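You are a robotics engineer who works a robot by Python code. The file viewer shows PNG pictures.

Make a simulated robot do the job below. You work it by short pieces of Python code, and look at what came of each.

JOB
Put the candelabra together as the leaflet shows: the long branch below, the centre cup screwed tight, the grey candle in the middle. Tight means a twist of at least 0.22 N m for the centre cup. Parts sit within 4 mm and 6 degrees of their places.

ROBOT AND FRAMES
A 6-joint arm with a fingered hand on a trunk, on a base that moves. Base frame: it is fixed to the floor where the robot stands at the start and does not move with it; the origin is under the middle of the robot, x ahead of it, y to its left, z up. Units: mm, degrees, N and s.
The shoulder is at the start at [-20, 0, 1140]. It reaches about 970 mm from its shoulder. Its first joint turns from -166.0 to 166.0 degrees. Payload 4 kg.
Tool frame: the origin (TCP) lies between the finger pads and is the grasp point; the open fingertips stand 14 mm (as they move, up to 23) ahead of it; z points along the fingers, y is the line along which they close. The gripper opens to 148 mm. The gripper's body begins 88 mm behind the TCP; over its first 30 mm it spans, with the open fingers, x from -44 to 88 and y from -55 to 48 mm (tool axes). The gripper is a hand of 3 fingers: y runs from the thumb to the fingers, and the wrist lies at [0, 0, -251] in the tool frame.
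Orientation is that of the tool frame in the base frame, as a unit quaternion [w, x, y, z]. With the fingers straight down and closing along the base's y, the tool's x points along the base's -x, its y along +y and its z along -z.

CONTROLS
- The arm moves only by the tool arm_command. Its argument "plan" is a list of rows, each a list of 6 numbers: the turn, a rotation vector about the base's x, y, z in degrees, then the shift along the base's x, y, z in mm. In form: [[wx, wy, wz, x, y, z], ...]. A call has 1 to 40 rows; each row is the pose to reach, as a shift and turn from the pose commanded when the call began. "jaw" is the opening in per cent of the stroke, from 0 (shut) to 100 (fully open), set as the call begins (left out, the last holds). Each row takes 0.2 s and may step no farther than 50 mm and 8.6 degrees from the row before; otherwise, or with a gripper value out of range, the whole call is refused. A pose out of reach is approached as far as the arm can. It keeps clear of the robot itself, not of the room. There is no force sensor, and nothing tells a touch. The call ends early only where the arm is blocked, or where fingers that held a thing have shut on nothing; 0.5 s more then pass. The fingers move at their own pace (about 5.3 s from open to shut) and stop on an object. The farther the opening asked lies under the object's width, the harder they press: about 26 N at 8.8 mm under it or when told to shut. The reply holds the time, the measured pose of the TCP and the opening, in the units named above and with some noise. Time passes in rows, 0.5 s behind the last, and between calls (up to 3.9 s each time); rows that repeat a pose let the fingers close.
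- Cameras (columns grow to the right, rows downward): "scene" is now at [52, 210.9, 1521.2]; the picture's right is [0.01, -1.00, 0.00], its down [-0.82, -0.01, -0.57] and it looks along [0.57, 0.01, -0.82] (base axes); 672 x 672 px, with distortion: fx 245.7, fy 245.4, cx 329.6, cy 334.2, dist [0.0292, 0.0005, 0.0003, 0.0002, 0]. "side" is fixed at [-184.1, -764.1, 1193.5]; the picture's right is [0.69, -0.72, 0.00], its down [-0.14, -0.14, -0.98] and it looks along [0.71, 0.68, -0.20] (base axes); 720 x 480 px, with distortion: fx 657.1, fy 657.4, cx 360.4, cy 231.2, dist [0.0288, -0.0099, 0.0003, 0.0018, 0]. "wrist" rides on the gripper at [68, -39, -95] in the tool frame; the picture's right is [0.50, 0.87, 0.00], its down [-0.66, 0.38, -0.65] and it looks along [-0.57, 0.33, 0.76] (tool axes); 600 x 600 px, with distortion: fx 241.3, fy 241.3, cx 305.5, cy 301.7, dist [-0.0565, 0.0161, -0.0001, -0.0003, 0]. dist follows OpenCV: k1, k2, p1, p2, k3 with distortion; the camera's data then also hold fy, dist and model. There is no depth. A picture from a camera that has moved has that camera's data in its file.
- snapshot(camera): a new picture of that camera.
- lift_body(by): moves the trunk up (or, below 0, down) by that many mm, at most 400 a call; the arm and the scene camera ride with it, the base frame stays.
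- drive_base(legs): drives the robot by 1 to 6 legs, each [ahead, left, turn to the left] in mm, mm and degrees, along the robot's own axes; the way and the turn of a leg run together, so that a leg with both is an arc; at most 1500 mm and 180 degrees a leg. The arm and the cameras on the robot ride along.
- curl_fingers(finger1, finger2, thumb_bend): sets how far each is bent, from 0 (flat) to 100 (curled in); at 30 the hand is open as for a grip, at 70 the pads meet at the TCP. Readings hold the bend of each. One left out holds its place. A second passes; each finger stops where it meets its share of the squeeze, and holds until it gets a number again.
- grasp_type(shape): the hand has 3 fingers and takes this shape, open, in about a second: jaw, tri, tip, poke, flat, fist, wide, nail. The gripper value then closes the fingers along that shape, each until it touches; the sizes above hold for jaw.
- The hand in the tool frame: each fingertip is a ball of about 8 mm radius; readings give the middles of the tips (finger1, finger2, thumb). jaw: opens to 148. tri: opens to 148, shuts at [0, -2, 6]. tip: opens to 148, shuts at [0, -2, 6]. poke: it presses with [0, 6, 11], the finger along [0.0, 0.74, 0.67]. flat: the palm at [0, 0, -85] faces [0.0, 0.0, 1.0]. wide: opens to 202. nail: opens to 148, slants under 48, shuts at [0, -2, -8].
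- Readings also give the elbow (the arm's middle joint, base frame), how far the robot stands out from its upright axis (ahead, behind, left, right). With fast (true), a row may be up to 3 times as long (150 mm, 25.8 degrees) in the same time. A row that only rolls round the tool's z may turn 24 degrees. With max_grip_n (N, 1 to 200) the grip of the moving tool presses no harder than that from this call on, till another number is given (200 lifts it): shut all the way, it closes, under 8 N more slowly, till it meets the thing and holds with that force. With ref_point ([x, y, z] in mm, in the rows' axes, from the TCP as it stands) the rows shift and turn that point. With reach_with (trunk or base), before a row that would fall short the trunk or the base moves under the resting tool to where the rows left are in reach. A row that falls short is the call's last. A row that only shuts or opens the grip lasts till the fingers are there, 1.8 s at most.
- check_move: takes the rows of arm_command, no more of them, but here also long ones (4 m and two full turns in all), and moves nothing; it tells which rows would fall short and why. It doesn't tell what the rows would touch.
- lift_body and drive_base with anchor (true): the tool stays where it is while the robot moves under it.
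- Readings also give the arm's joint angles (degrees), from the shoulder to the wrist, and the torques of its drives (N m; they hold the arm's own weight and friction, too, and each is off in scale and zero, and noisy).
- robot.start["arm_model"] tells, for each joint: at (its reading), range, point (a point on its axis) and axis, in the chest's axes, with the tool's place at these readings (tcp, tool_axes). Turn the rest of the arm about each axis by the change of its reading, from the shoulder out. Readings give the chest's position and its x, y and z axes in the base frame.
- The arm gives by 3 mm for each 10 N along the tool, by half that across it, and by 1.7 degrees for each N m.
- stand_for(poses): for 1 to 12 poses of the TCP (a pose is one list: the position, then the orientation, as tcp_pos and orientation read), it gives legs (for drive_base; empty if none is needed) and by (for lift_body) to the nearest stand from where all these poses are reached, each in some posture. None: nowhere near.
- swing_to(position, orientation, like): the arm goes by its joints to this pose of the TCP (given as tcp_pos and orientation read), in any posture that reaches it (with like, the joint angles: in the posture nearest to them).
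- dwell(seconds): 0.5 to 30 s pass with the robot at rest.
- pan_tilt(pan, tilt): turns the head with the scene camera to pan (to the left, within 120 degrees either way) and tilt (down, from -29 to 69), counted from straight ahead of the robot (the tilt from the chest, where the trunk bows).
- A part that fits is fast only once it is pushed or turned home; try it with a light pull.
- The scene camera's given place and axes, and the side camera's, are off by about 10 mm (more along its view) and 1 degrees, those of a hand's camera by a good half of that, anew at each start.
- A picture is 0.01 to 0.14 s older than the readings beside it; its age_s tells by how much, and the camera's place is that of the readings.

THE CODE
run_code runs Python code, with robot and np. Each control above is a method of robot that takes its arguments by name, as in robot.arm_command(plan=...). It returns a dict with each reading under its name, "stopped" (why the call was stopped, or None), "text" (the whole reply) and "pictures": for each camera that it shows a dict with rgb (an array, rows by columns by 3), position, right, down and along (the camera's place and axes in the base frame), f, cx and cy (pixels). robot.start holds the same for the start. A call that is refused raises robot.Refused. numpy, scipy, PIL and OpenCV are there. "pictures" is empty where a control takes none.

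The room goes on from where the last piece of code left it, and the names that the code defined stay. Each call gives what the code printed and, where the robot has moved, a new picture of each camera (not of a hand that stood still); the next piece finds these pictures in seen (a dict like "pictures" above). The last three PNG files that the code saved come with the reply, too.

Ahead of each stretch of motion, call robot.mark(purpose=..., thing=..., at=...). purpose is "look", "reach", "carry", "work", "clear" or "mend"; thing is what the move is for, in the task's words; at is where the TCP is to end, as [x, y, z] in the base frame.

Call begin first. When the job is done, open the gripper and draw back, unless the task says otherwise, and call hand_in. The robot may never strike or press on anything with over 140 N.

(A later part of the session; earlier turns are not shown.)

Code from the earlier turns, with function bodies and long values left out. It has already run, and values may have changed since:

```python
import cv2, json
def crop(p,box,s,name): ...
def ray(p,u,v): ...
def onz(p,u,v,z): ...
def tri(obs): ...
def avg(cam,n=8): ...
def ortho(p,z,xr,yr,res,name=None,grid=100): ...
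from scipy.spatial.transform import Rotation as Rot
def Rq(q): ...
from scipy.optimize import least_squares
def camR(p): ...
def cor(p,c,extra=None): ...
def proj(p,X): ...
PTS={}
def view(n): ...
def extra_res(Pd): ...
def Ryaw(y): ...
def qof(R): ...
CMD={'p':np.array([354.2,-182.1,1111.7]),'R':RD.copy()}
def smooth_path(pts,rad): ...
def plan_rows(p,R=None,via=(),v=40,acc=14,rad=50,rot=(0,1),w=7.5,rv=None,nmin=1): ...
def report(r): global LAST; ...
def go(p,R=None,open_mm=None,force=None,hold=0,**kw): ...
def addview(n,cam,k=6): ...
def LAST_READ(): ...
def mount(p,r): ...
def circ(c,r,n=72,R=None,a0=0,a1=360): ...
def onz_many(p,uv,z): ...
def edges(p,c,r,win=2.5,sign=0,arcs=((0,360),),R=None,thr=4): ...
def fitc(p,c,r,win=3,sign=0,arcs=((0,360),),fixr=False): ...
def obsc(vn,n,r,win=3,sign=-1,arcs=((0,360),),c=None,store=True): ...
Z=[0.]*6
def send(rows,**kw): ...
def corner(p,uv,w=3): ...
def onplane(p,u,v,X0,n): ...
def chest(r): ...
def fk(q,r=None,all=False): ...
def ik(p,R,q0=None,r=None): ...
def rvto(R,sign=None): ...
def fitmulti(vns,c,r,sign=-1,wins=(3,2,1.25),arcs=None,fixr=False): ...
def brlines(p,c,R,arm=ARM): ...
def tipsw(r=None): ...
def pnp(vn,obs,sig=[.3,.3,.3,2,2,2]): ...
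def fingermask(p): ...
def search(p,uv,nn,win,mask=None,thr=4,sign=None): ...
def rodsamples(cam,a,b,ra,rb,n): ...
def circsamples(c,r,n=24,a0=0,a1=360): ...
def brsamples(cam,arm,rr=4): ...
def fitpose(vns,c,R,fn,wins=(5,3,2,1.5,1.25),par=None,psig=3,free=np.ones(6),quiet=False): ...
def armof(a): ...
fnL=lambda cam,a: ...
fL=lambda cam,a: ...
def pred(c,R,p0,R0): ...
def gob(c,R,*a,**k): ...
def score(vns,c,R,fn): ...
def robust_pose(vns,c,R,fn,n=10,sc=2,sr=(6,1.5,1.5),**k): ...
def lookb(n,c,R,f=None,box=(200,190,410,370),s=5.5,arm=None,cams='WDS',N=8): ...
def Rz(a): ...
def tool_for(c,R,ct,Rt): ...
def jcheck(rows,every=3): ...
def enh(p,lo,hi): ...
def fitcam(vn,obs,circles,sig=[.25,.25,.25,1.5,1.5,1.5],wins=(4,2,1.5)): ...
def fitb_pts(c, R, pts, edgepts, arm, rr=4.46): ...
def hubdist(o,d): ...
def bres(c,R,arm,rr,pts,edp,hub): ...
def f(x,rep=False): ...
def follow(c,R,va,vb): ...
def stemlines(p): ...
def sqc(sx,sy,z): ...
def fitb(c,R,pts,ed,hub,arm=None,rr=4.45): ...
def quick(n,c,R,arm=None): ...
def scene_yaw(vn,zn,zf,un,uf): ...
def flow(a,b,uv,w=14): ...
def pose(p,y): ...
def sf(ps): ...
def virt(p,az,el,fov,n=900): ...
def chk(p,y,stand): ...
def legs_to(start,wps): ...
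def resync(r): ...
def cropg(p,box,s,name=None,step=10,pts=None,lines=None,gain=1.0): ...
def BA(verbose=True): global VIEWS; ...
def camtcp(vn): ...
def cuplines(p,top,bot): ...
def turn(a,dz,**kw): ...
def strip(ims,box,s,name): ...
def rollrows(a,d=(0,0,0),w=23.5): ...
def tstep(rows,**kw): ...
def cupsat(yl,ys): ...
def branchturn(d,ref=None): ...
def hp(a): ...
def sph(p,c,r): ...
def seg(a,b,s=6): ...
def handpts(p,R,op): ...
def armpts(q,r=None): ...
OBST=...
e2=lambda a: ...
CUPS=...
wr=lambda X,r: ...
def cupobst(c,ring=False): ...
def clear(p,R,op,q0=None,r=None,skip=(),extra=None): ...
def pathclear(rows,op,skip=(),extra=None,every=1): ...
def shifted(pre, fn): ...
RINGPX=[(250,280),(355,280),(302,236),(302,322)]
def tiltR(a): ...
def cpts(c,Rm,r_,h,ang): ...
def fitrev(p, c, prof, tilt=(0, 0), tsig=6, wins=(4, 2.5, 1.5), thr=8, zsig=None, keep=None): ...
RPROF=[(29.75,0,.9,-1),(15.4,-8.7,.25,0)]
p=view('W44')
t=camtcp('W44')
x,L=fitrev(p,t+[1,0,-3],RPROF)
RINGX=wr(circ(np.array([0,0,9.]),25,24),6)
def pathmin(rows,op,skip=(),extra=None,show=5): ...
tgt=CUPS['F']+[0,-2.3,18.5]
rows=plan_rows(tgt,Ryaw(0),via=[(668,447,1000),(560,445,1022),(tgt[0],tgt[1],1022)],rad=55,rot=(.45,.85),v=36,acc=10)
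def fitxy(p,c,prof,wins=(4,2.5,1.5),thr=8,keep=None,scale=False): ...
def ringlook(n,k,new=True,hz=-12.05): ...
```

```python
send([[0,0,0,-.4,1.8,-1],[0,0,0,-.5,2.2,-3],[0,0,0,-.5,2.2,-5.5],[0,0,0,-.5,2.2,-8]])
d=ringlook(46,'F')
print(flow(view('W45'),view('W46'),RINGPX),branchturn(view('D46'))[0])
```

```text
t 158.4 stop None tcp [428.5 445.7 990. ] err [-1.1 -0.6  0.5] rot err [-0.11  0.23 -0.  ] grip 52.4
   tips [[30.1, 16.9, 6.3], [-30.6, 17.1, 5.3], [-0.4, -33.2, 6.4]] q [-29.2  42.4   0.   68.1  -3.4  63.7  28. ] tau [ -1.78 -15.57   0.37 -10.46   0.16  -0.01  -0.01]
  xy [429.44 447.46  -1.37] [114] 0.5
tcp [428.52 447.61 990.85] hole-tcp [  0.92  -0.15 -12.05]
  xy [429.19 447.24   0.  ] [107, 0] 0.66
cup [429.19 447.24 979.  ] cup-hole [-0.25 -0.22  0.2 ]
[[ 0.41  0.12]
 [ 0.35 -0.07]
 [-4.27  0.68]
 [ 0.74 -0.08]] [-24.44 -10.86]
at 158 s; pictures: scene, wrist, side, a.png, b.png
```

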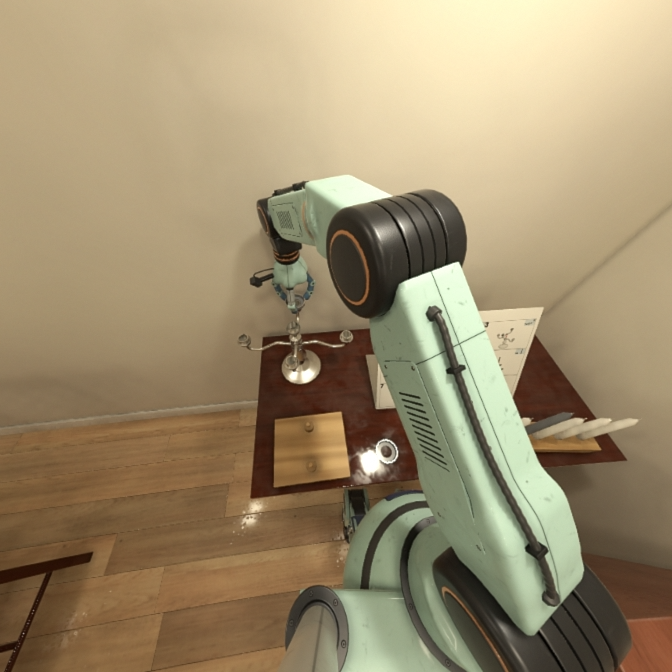

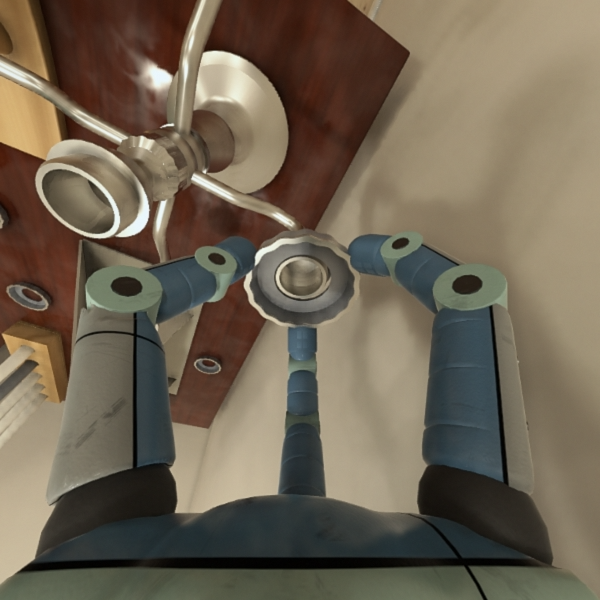

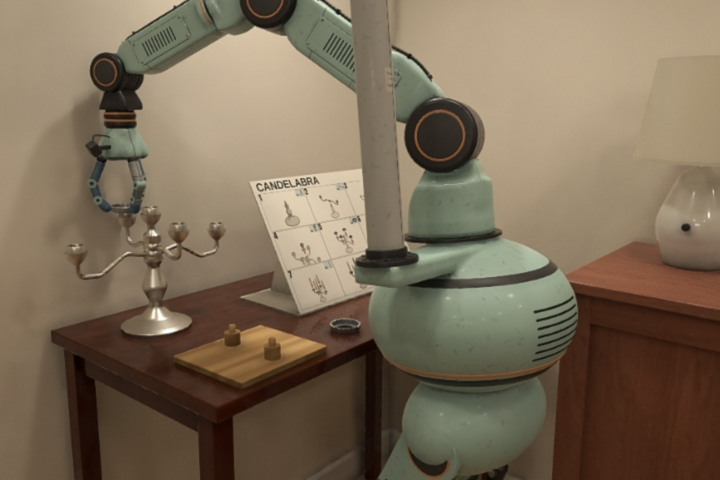

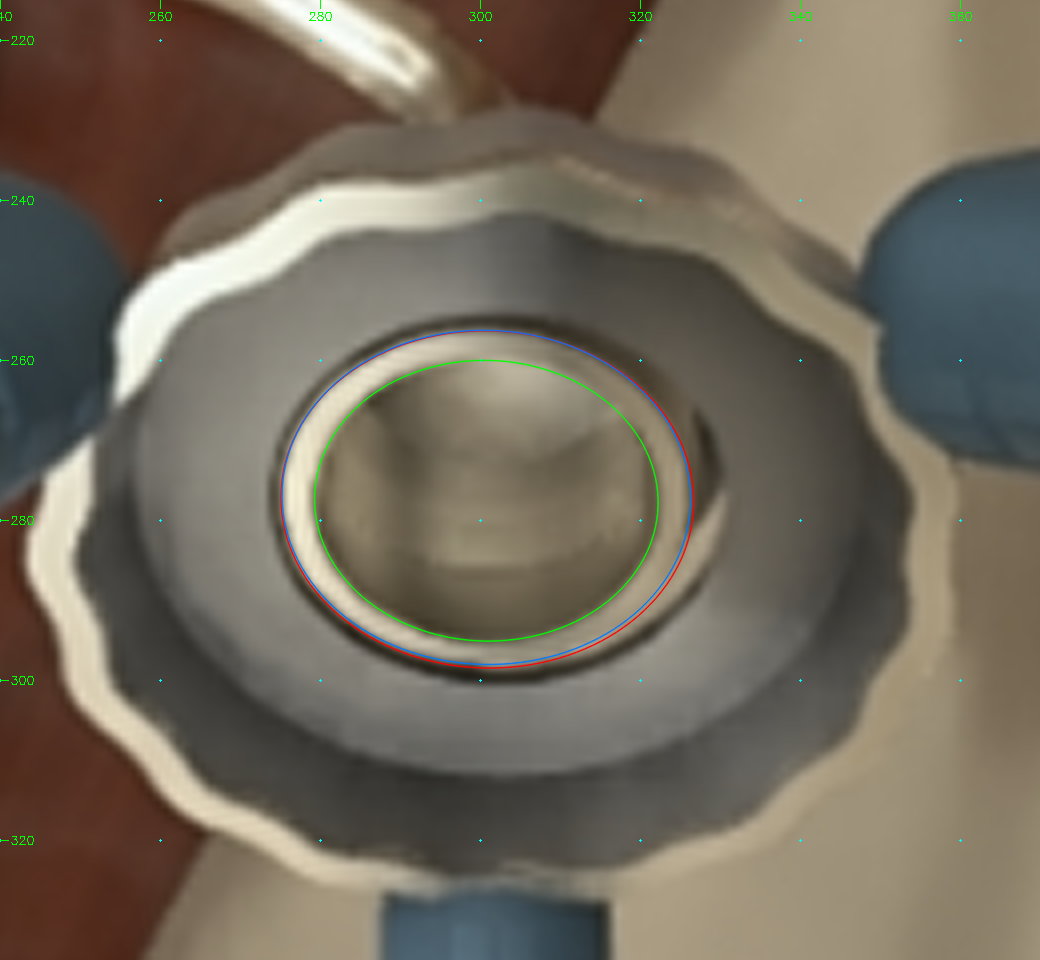

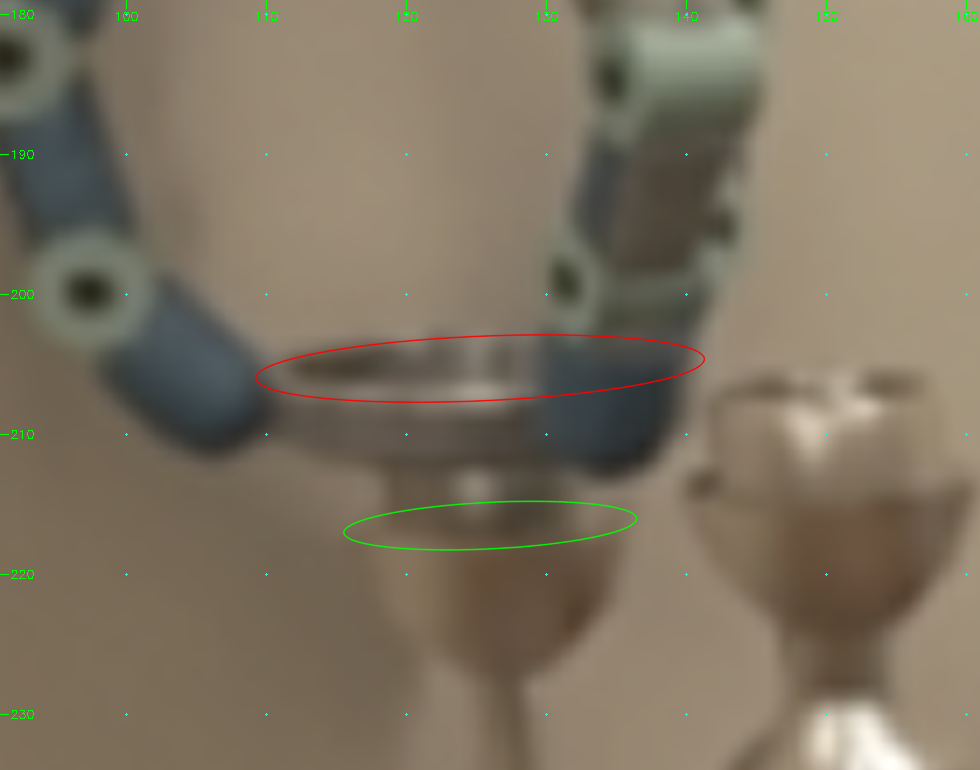

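```python
send([[0,0,0,.4,-.7,-2.5],[0,0,0,.4,-.7,-6],[0,0,0,.4,-.7,-9],[0,0,0,.4,-.7,-11]])
addview('W47','wrist');addview('D47','side')
FIX=[(179,229),(75,253),(216,229),(150,214),(156,320)]
print(flow(view('W46'),view('W47'),RINGPX),flow(view('D41'),view('D47'),FIX,w=7),camtcp('W47'))
def closeups(n,c,gain=1.2):
    cropg(view('W%d'%n),(230,210,380,340),7,'a.png',step=20)
    pd=view('D%d'%n);u=proj(pd,[c])[0];cropg(pd,(int(u[0]-35),int(u[1]-30),int(u[0]+35),int(u[1]+25)),14,'b.png',step=10,gain=gain)
closeups(47,CUPS['F'])
```

```text
t 159.4 stop None tcp [428.9 447.3 980.5] err [-1.1  1.7  2. ] rot err [-0.11  0.23 -0.  ] grip 52.1
   tips [[30.1, 16.9, 6.3], [-30.0, 17.2, 5.7], [-0.1, -33.0, 4.8]] q [-29.1  43.    0.   68.7  -3.4  62.4  28. ] tau [ -0.97 -13.51   0.01  -8.07  -0.04   0.14  -0.02]
[[-0.01  0.3 ]
 [ 0.29 -0.28]
 [-2.45  0.49]
 [ 0.15  0.18]] [[ 0.13 -0.01]
 [ 0.07  0.03]
 [-0.25  0.34]
 [-0.02  0.19]
 [ 0.01  0.05]] [429.12 447.21 980.35]
at 159 s; pictures: scene, wrist, side, a.png, b.png
```

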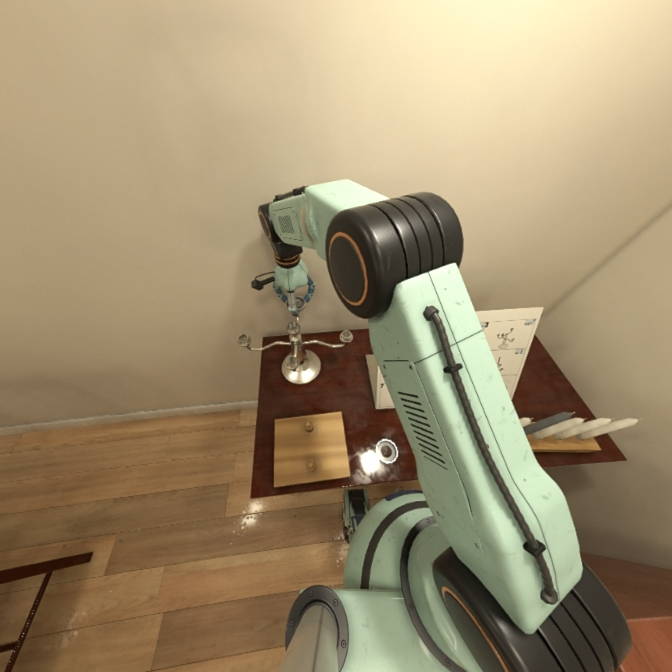

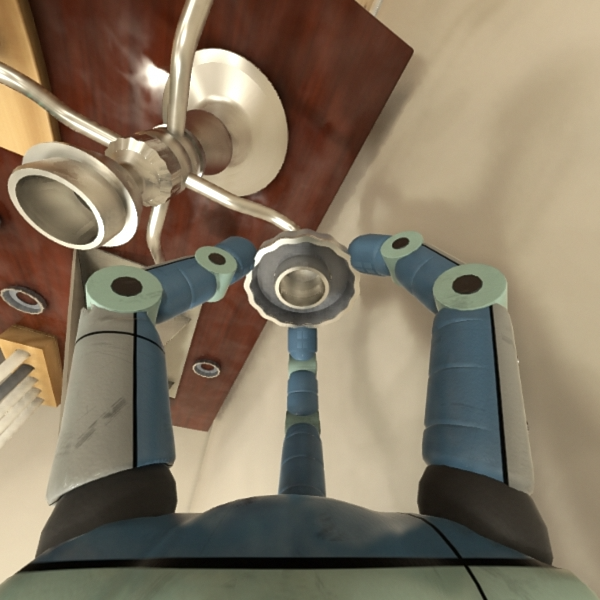

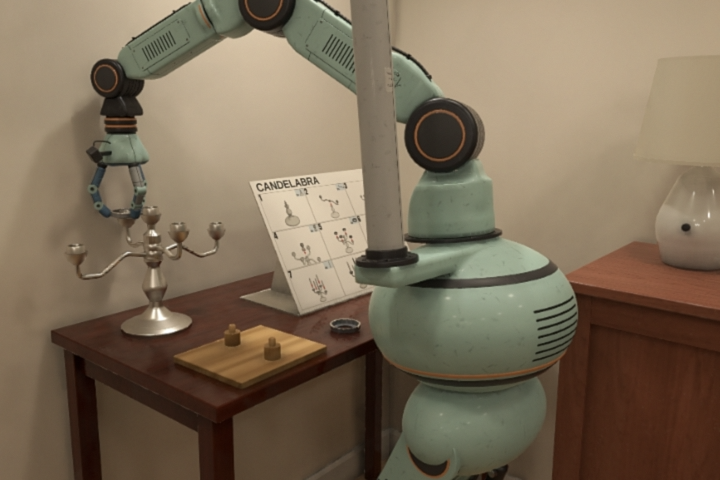

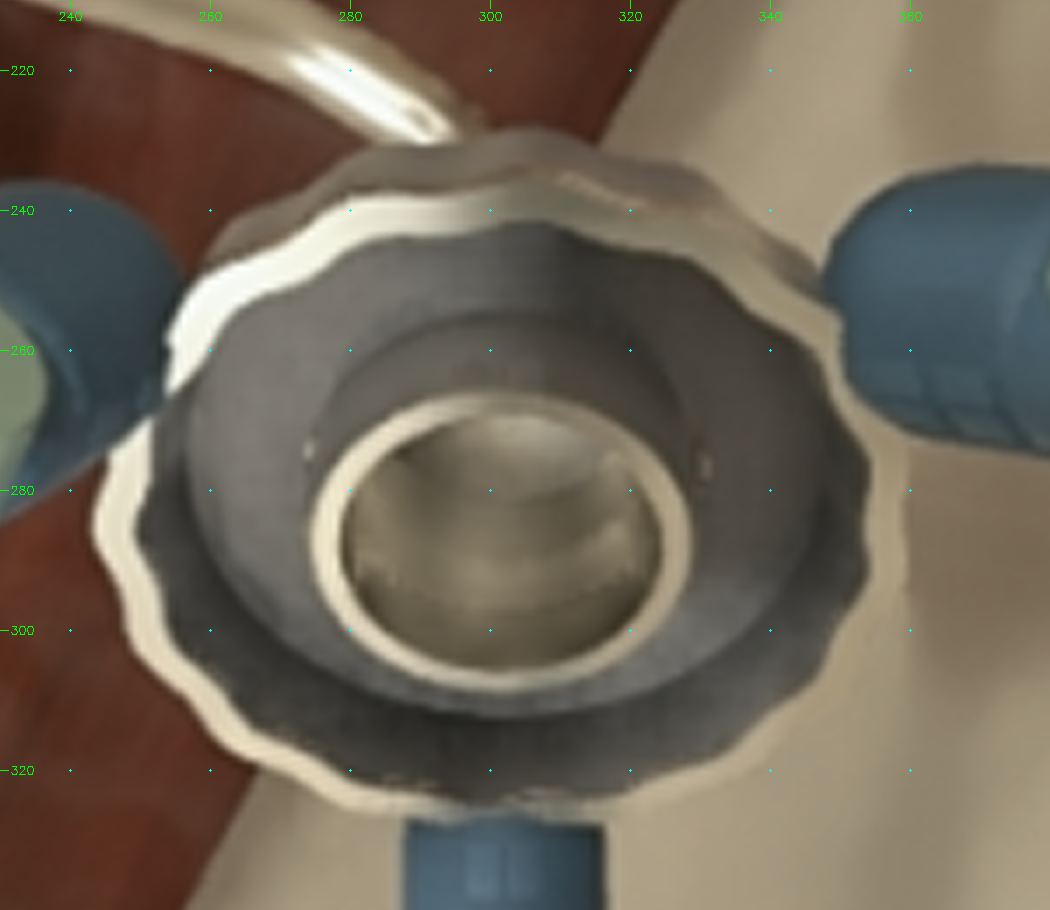

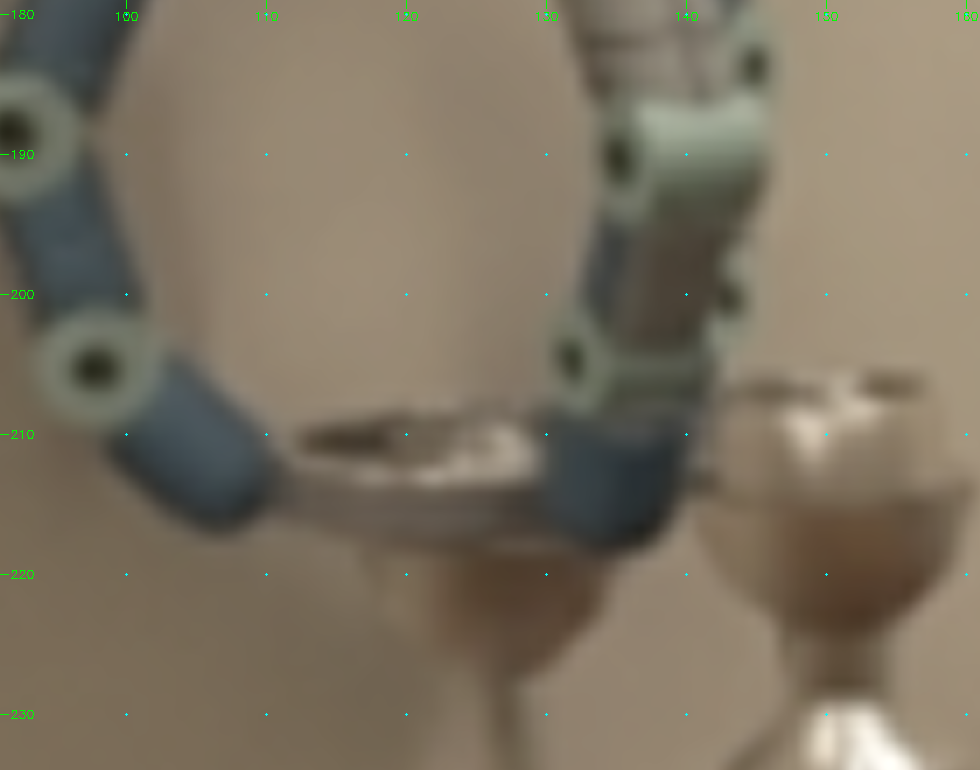

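```python
OBST['cupF']=cupobst(CUPS['F'],True)
robot.mark(purpose='clear',thing='drip ring',at=(CMD['p']+[0,0,30]).tolist())
send([[0,0,0,0,0,z] for z in (.3,.6,1,2,9,20,30)],jaw=74/1.48)
addview('W48','wrist');addview('D48','side')
robot.mark(purpose='reach',thing='drip ring',at=[877,449,775])
tgt=np.r_[PTS['r4'][:2]+[.5,-1],795]
rows=plan_rows(tgt,Ryaw(-15),via=[(480,444,1020),(600,447,1005),(tgt[0],tgt[1]+2,880)],rad=70,rot=(.05,.45),v=38,acc=12)
assert pathmin(rows,74,skip=('cupF',))>=15
send(rows)
def ringpre(n,c0):
    addview('W%d'%n,'wrist',12);addview('D%d'%n,'side');p=view('W%d'%n);t=camtcp('W%d'%n)
    c,r_,e,E=fitc(p,np.r_[c0[:2],771.15],29.8,6,-1)
    x,L=fitrev(p,c,RPROF);y,L=fitxy(p,np.r_[x[:2],770.8],RPROF);print('tcp',t,'cmd',CMD['p'],'ring-tcp',y-t,x[:3]-t)
    u=proj(p,[y])[0];cropg(p,(int(u[0]-110),int(u[1]-80),int(u[0]+110),int(u[1]+110)),4,'a.png',step=20,lines=L);return y-t,x[:3]-t
dy,dx=ringpre(49,PTS['r4'])
pd=view('D49');cropg(pd,(55,195,235,275),8,'b.png',step=20)
```

```text
t 161.8 stop None tcp [ 429.4  447.  1009.6] err [-0.6  1.4  1.1] rot err [-0.11  0.23 -0.  ] grip 73.9
   tips [[39.5, 22.5, 5.5], [-39.0, 22.1, 6.0], [-1.2, -44.5, 6.1]] q [-29.2  41.1   0.   67.2  -3.3  65.8  27.9] tau [ -2.8  -15.19   0.07 -10.76   0.23   0.15   0.08]
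18 rows [(20, 'a:wall', 0), (20, 'h:wall', 0), (26, 'h:cupC', 0), (26, 'h:leaf', 7), (33, 'a:leaf', 17)] q [-29.  32.   0.  69.  -4.  39.  -4.] [14. 54.  0. 88.  3. 65. 28.]
t 165.9 stop None tcp [877.9 450.5 795.2] err [0.19 2.22 0.2 ] rot err [ 0.01  0.11 -0.06] grip 74.0
   tips [[39.5, 22.5, 5.5], [-39.0, 22.1, 6.0], [-1.2, -44.5, 6.1]] q [14.1 54.4  0.  79.5  2.7 39.6 -3.6] tau [  0.61 -16.05  -0.08  -8.61   0.1    0.16   0.06]
  rev [878.38 449.46 770.34  -0.61   0.81] [127, 125] 0.56
  xy [878.12 449.35   0.  ] [123, 117] 0.64
tcp [877.23 450.25 795.36] cmd [877.71 448.28 795.  ] ring-tcp [  0.89  -0.89 -24.56] [  1.15  -0.78 -25.02]
at 166 s; pictures: scene, wrist, side, a.png, b.png
```

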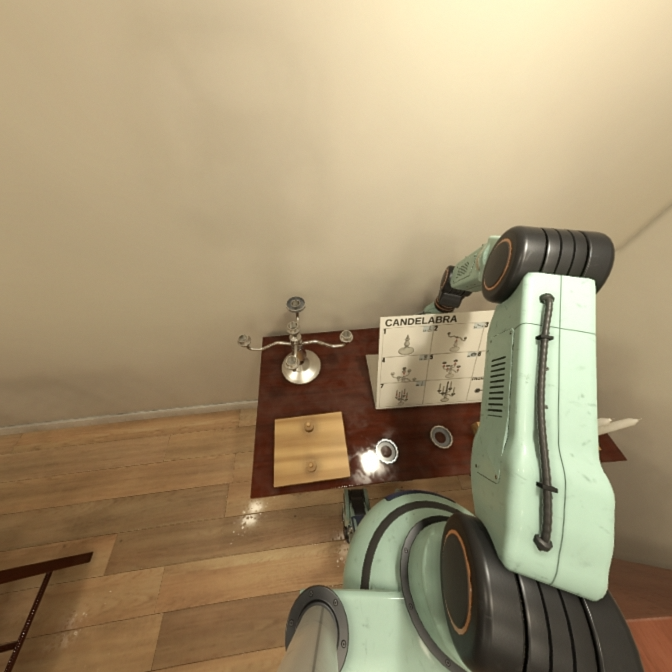

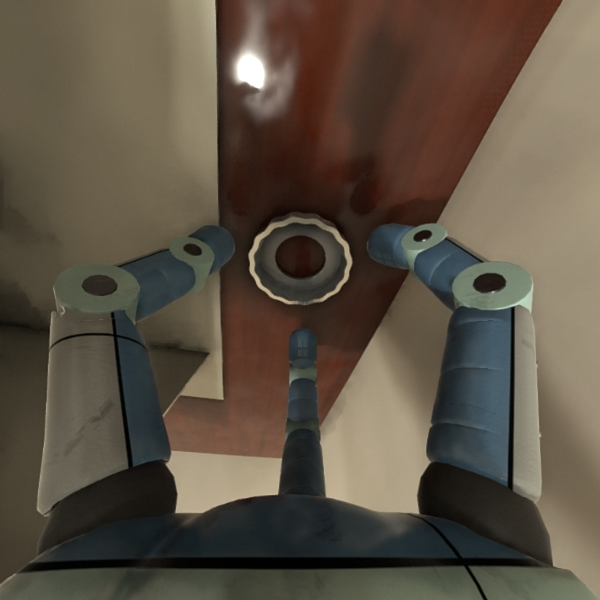

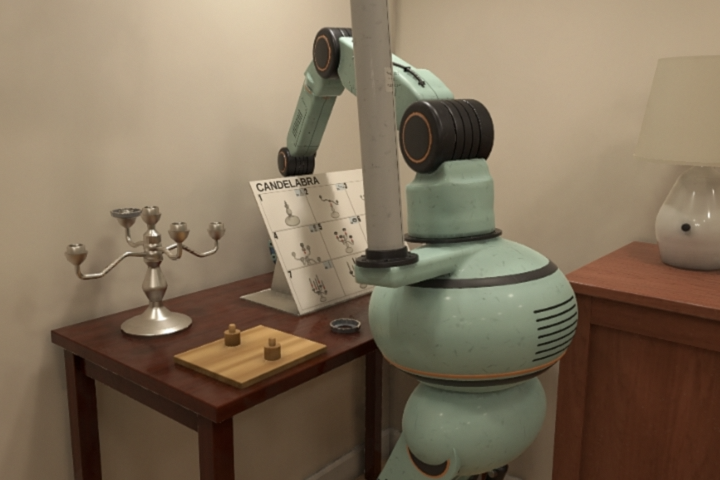

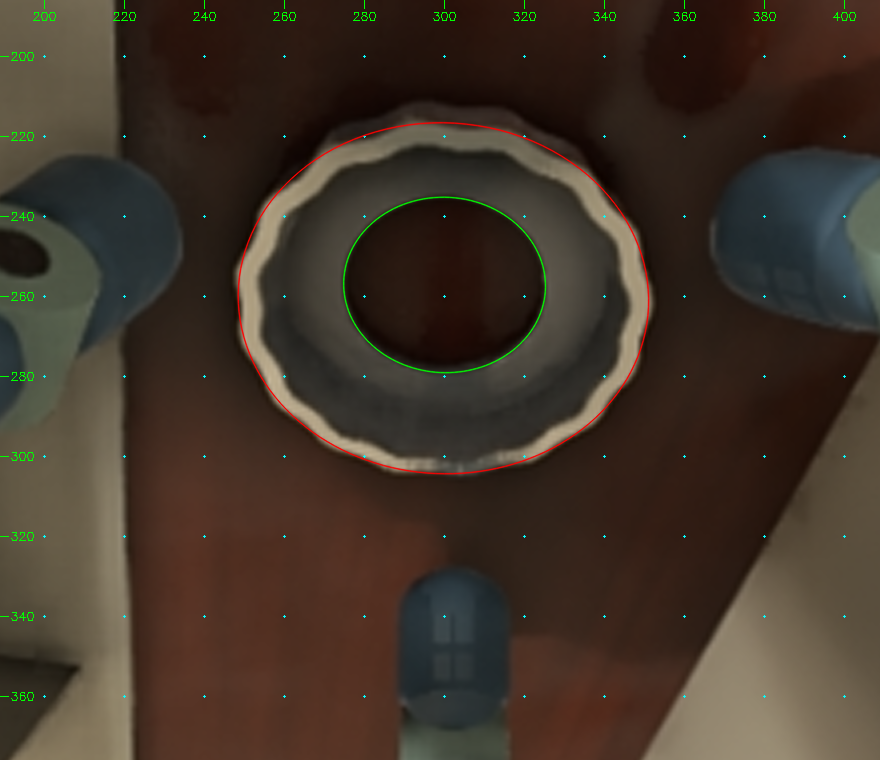

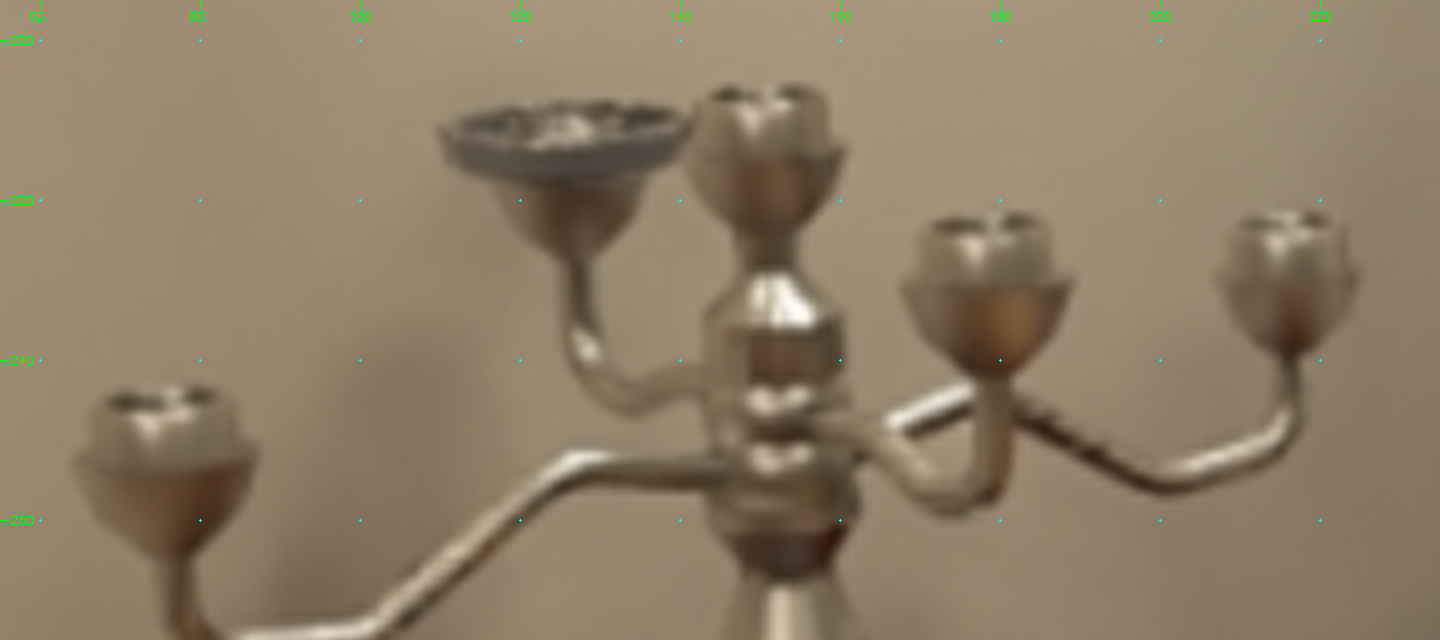

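```python
def ringpick(d,at,n):
    go(CMD['p']+d,v=10,acc=5)
    send([Z],jaw=0,max_grip_n=8)
    if LAST['grip_width']>61: send([Z],jaw=0,max_grip_n=8)
    a=avg('wrist',3)
    robot.mark(purpose='carry',thing='drip ring',at=list(map(float,at)))
    send([[0,0,0,0,0,z] for z in (3,9,17,25)])
    addview('W%d'%n,'wrist',10);p=view('W%d'%n);print(flow(a,p,RINGPX))
    t=camtcp('W%d'%n);x,L=fitrev(p,t+[.5,.5,-3.3],RPROF);print(t,x[:3]-t)
    cropg(p,(230,210,380,340),6,'a.png',step=20,lines=L);return x[:3]-t,x[3:]
off,tl=ringpick(np.array([.9,-.7,-20.5]),CUPS['R']+[0,0,1],50)
```

```text
t 166.9 stop None tcp [874.7 449.1 775. ] err [-3.91  1.52  0.5 ] rot err [ 0.01  0.11 -0.06] grip 73.4
   tips [[39.5, 22.5, 5.5], [-39.0, 22.1, 6.0], [-1.2, -44.5, 6.1]] q [14.  56.6  0.  78.9  2.8 38.  -3.6] tau [  1.   -16.     0.02  -7.47   0.     0.16   0.05]
t 168.4 stop None tcp [874.8 448.8 774.8] err [-3.81  1.22  0.3 ] rot err [ 0.01  0.11 -0.06] grip 51.2
   tips [[29.7, 16.7, 5.3], [-29.8, 18.7, 6.1], [0.2, -32.2, 5.7]] q [14.  56.6  0.  79.   2.8 37.9 -3.6] tau [  0.83 -15.69  -0.18  -8.23   0.32   0.13  -0.01]
t 169.7 stop None tcp [877.1 448.4 800.9] err [-1.51  0.82  1.4 ] rot err [ 0.01  0.11 -0.06] grip 51.2
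   tips [[31.1, 17.1, 6.1], [-29.8, 18.7, 6.1], [0.2, -32.2, 5.7]] q [14.1 53.6  0.  80.2  2.8 39.7 -3.7] tau [  0.35 -16.44  -0.17  -8.34   0.08   0.13   0.1 ]
[[-0.13  0.16]
 [ 0.04 -0.14]
 [-0.9  -0.48]
 [-0.2  -0.07]]
  rev [877.89 451.9  796.77  -0.19  -0.23] [93, 124] 0.5
[876.83 449.55 800.46] [ 1.06  2.35 -3.69]
at 170 s; pictures: scene, wrist, side, a.png
```

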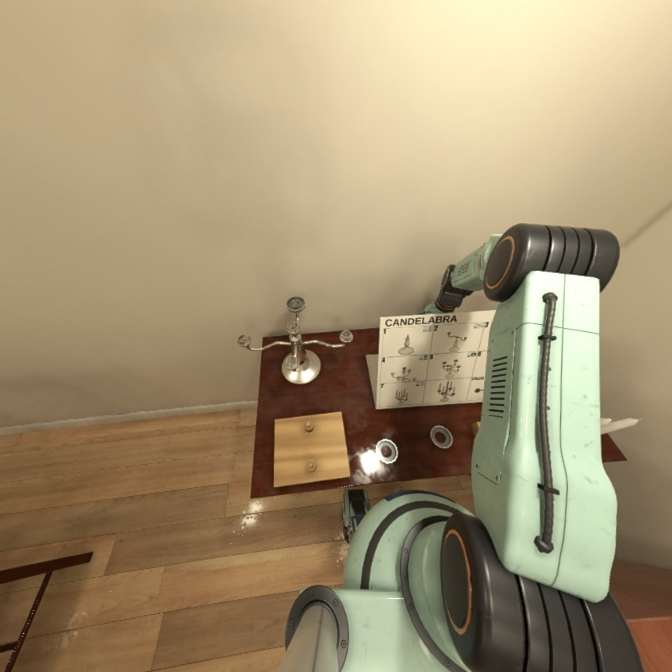

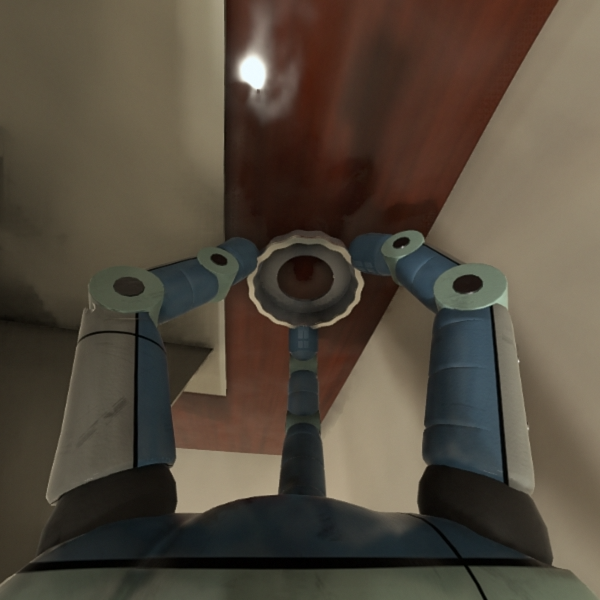

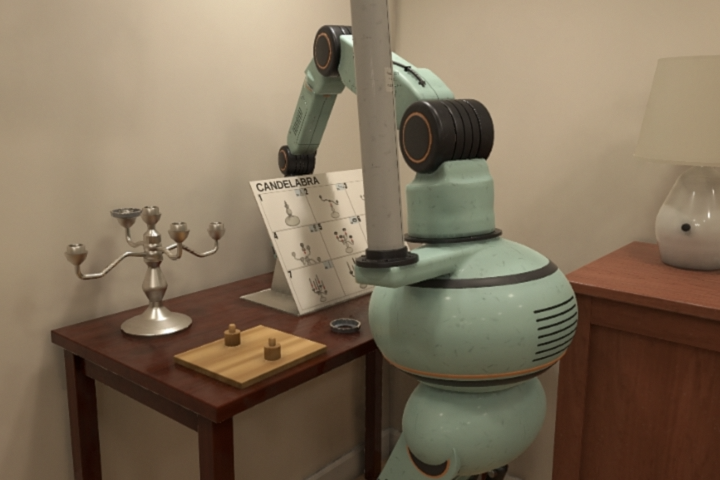

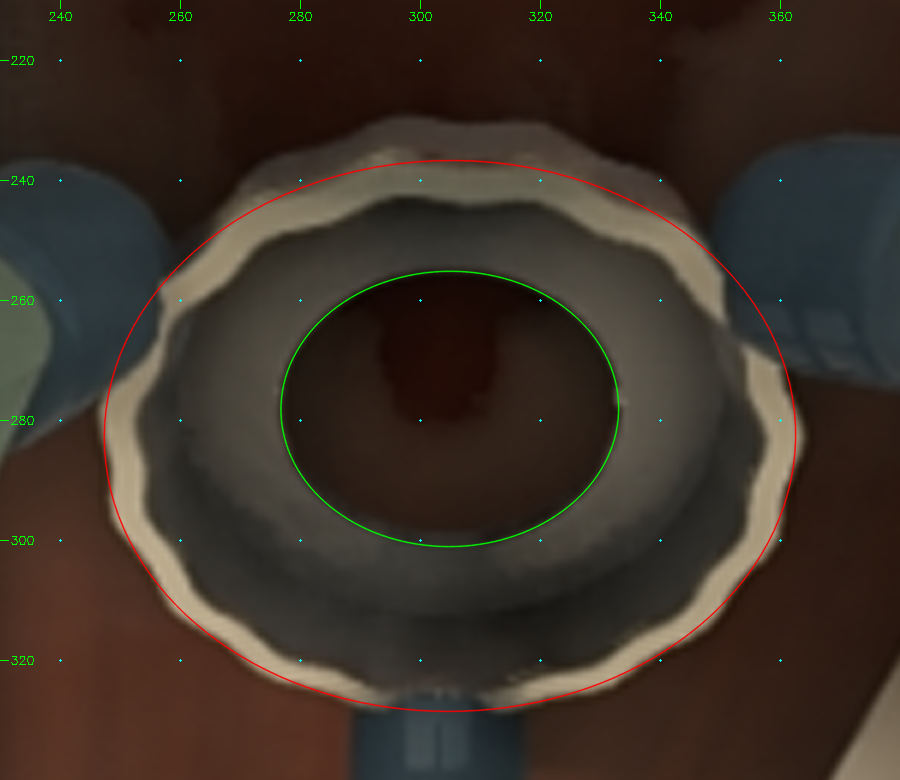

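```python
tgt=CUPS['R']+[1.2,-2.8,18.7]
best=None
for ro in ((.62,.93),(.55,.9),(.68,.95),(.5,.85)):
    rows=plan_rows(tgt,Ryaw(20),via=[(878,451,870),(640,449,990),(568,425,1000),(tgt[0]-1,tgt[1],998)],rad=45,rot=ro,v=36,acc=10,w=8.3)
    m=pathmin(rows,54,skip=('cupR',),extra=RINGX)
    if best is None or m>best[0]:best=(m,rows)
assert best[0]>=14
send(best[1])
d=ringlook(51,'R',hz=-12.3)
```

```text
17 rows [(26, 'h:wall', 9), (30, 'h:leaf', 9), (32, 'a:wall', 9), (39, 'a:leaf', 0), (51, 'x:wall', 9)] q [-19.  23.   0.  80.  -3.  40.  -4.] [ 14.  53.   0. 106.   3.  55.  19.]
17 rows [(28, 'h:wall', 8), (29, 'h:leaf', 9), (32, 'a:wall', 9), (39, 'a:leaf', 0), (51, 'x:wall', 9)] q [-19.  23.   0.  80.  -3.  40.  -4.] [ 14.  53.   0. 106.   3.  55.  16.]
19 rows [(26, 'h:wall', 10), (31, 'h:leaf', 10), (32, 'a:wall', 10), (38, 'a:leaf', 0), (51, 'x:wall', 10)] q [-19.  23.   0.  80.  -3.  40.  -4.] [ 14.  53.   0. 106.   3.  55.  22.]
17 rows [(28, 'h:leaf', 9), (29, 'h:wall', 7), (32, 'a:wall', 9), (39, 'a:leaf', 0), (51, 'x:wall', 9)] q [-19.  23.   0.  80.  -3.  40.  -4.] [ 14.  53.   0. 106.   3.  55.  12.]
t 173.6 stop None tcp [574.4 350.1 967.7] err [-0.3  0.9  2. ] rot err [-0.07 -0.25 -0.19] grip 51.9
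   tips [[30.6, 18.2, 4.6], [-30.9, 17.8, 6.1], [0.2, -32.2, 5.7]] q [-18.7  24.4   0.  105.8  -3.3  43.7  -1.3] tau [ -1.05 -11.74   0.16  -8.     0.18   0.06   0.01]
  xy [573.84 352.68  -0.02] [110] 0.76
tcp [574.19 350.45 966.74] hole-tcp [ -0.35   2.23 -12.3 ]
  xy [572.82 351.12   0.  ] [8, 46] 0.96
cup [572.82 351.12 947.  ] cup-hole [-1.03 -1.55 -7.44]
at 174 s; pictures: scene, wrist, side, a.png, b.png
```

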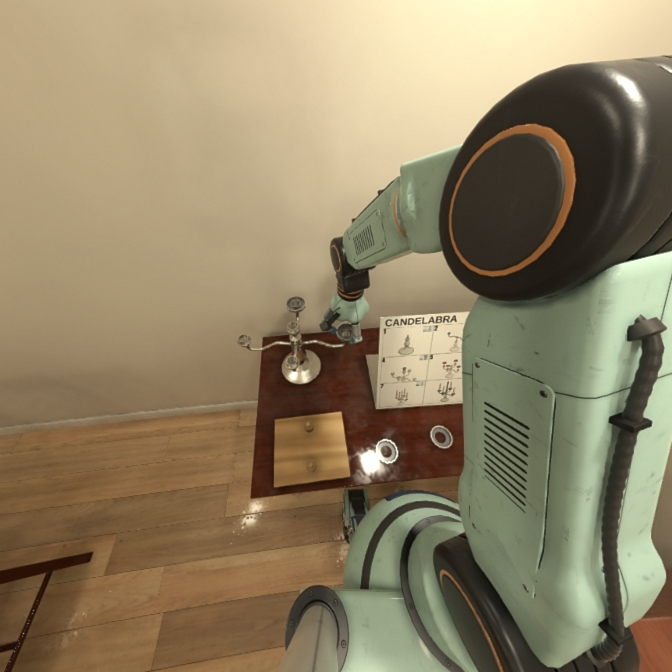

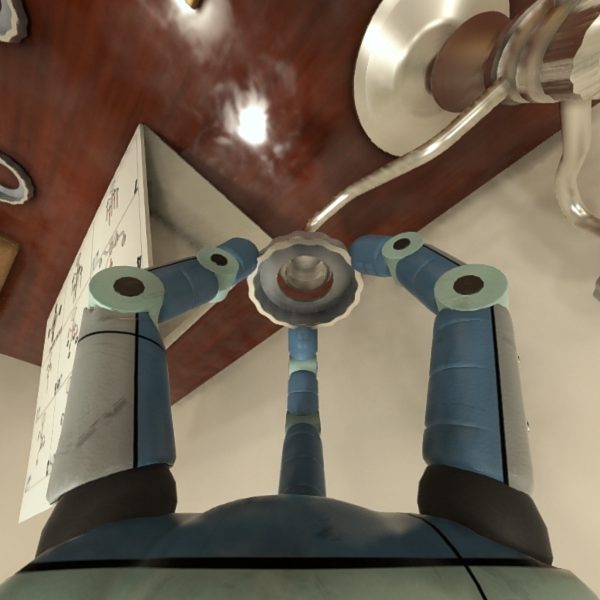

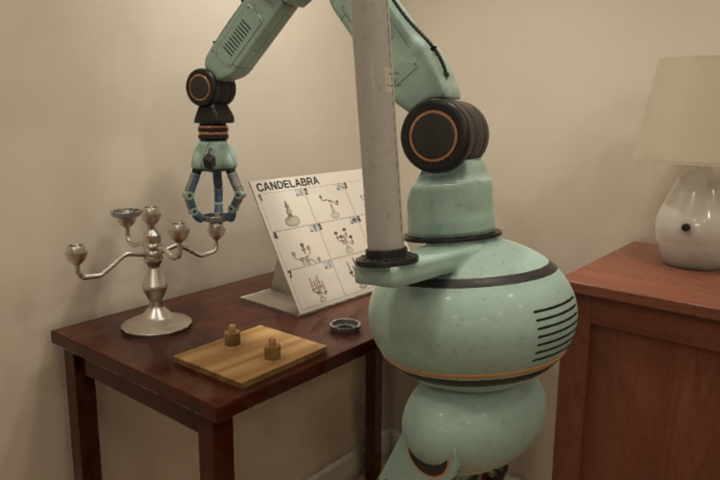

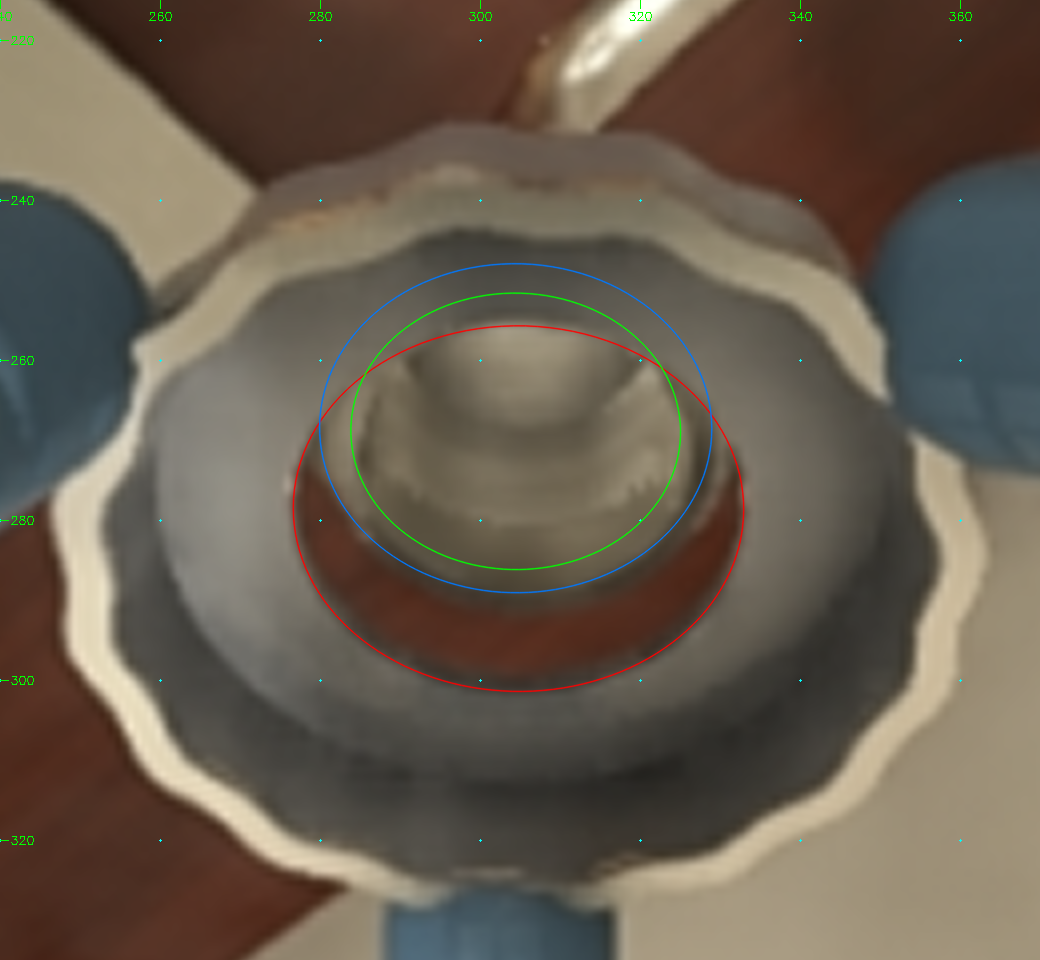

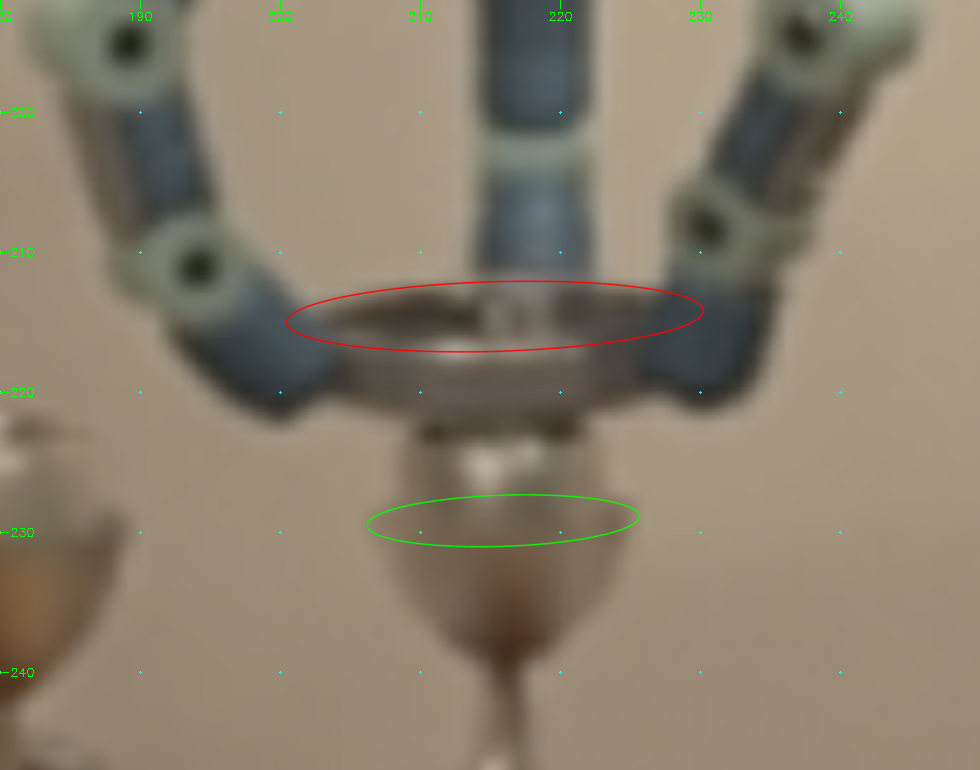

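```python
send([[0,0,0,-.2,-.5,-2],[0,0,0,-.3,-.6,-5],[0,0,0,-.3,-.6,-8]])
addview('W52','wrist');addview('D52','side')
print(flow(view('W51'),view('W52'),RINGPX),flow(view('D49'),view('D52'),FIX,w=7),camtcp('W52'))
closeups(52,CUPS['R'])
```

```text
t 174.7 stop None tcp [572.6 350.4 957.9] err [-1.8  1.8  0.2] rot err [-0.07 -0.25 -0.19] grip 51.7
   tips [[30.6, 18.2, 4.6], [-30.9, 17.8, 6.1], [0.2, -32.2, 5.7]] q [-18.8  25.1   0.  106.2  -3.4  42.5  -1.2] tau [ -1.33 -11.32   0.27  -8.34   0.22   0.34  -0.08]
[[ 0.16  0.58]
 [ 0.16  0.46]
 [ 1.48  0.85]
 [-0.09  0.41]] [[  0.06  -0.13]
 [ -0.12  -0.  ]
 [ -8.16 -73.87]
 [  0.03   0.18]
 [  0.1   -0.57]] [573.49 349.55 958.24]
at 175 s; pictures: scene, wrist, side, a.png, b.png
```

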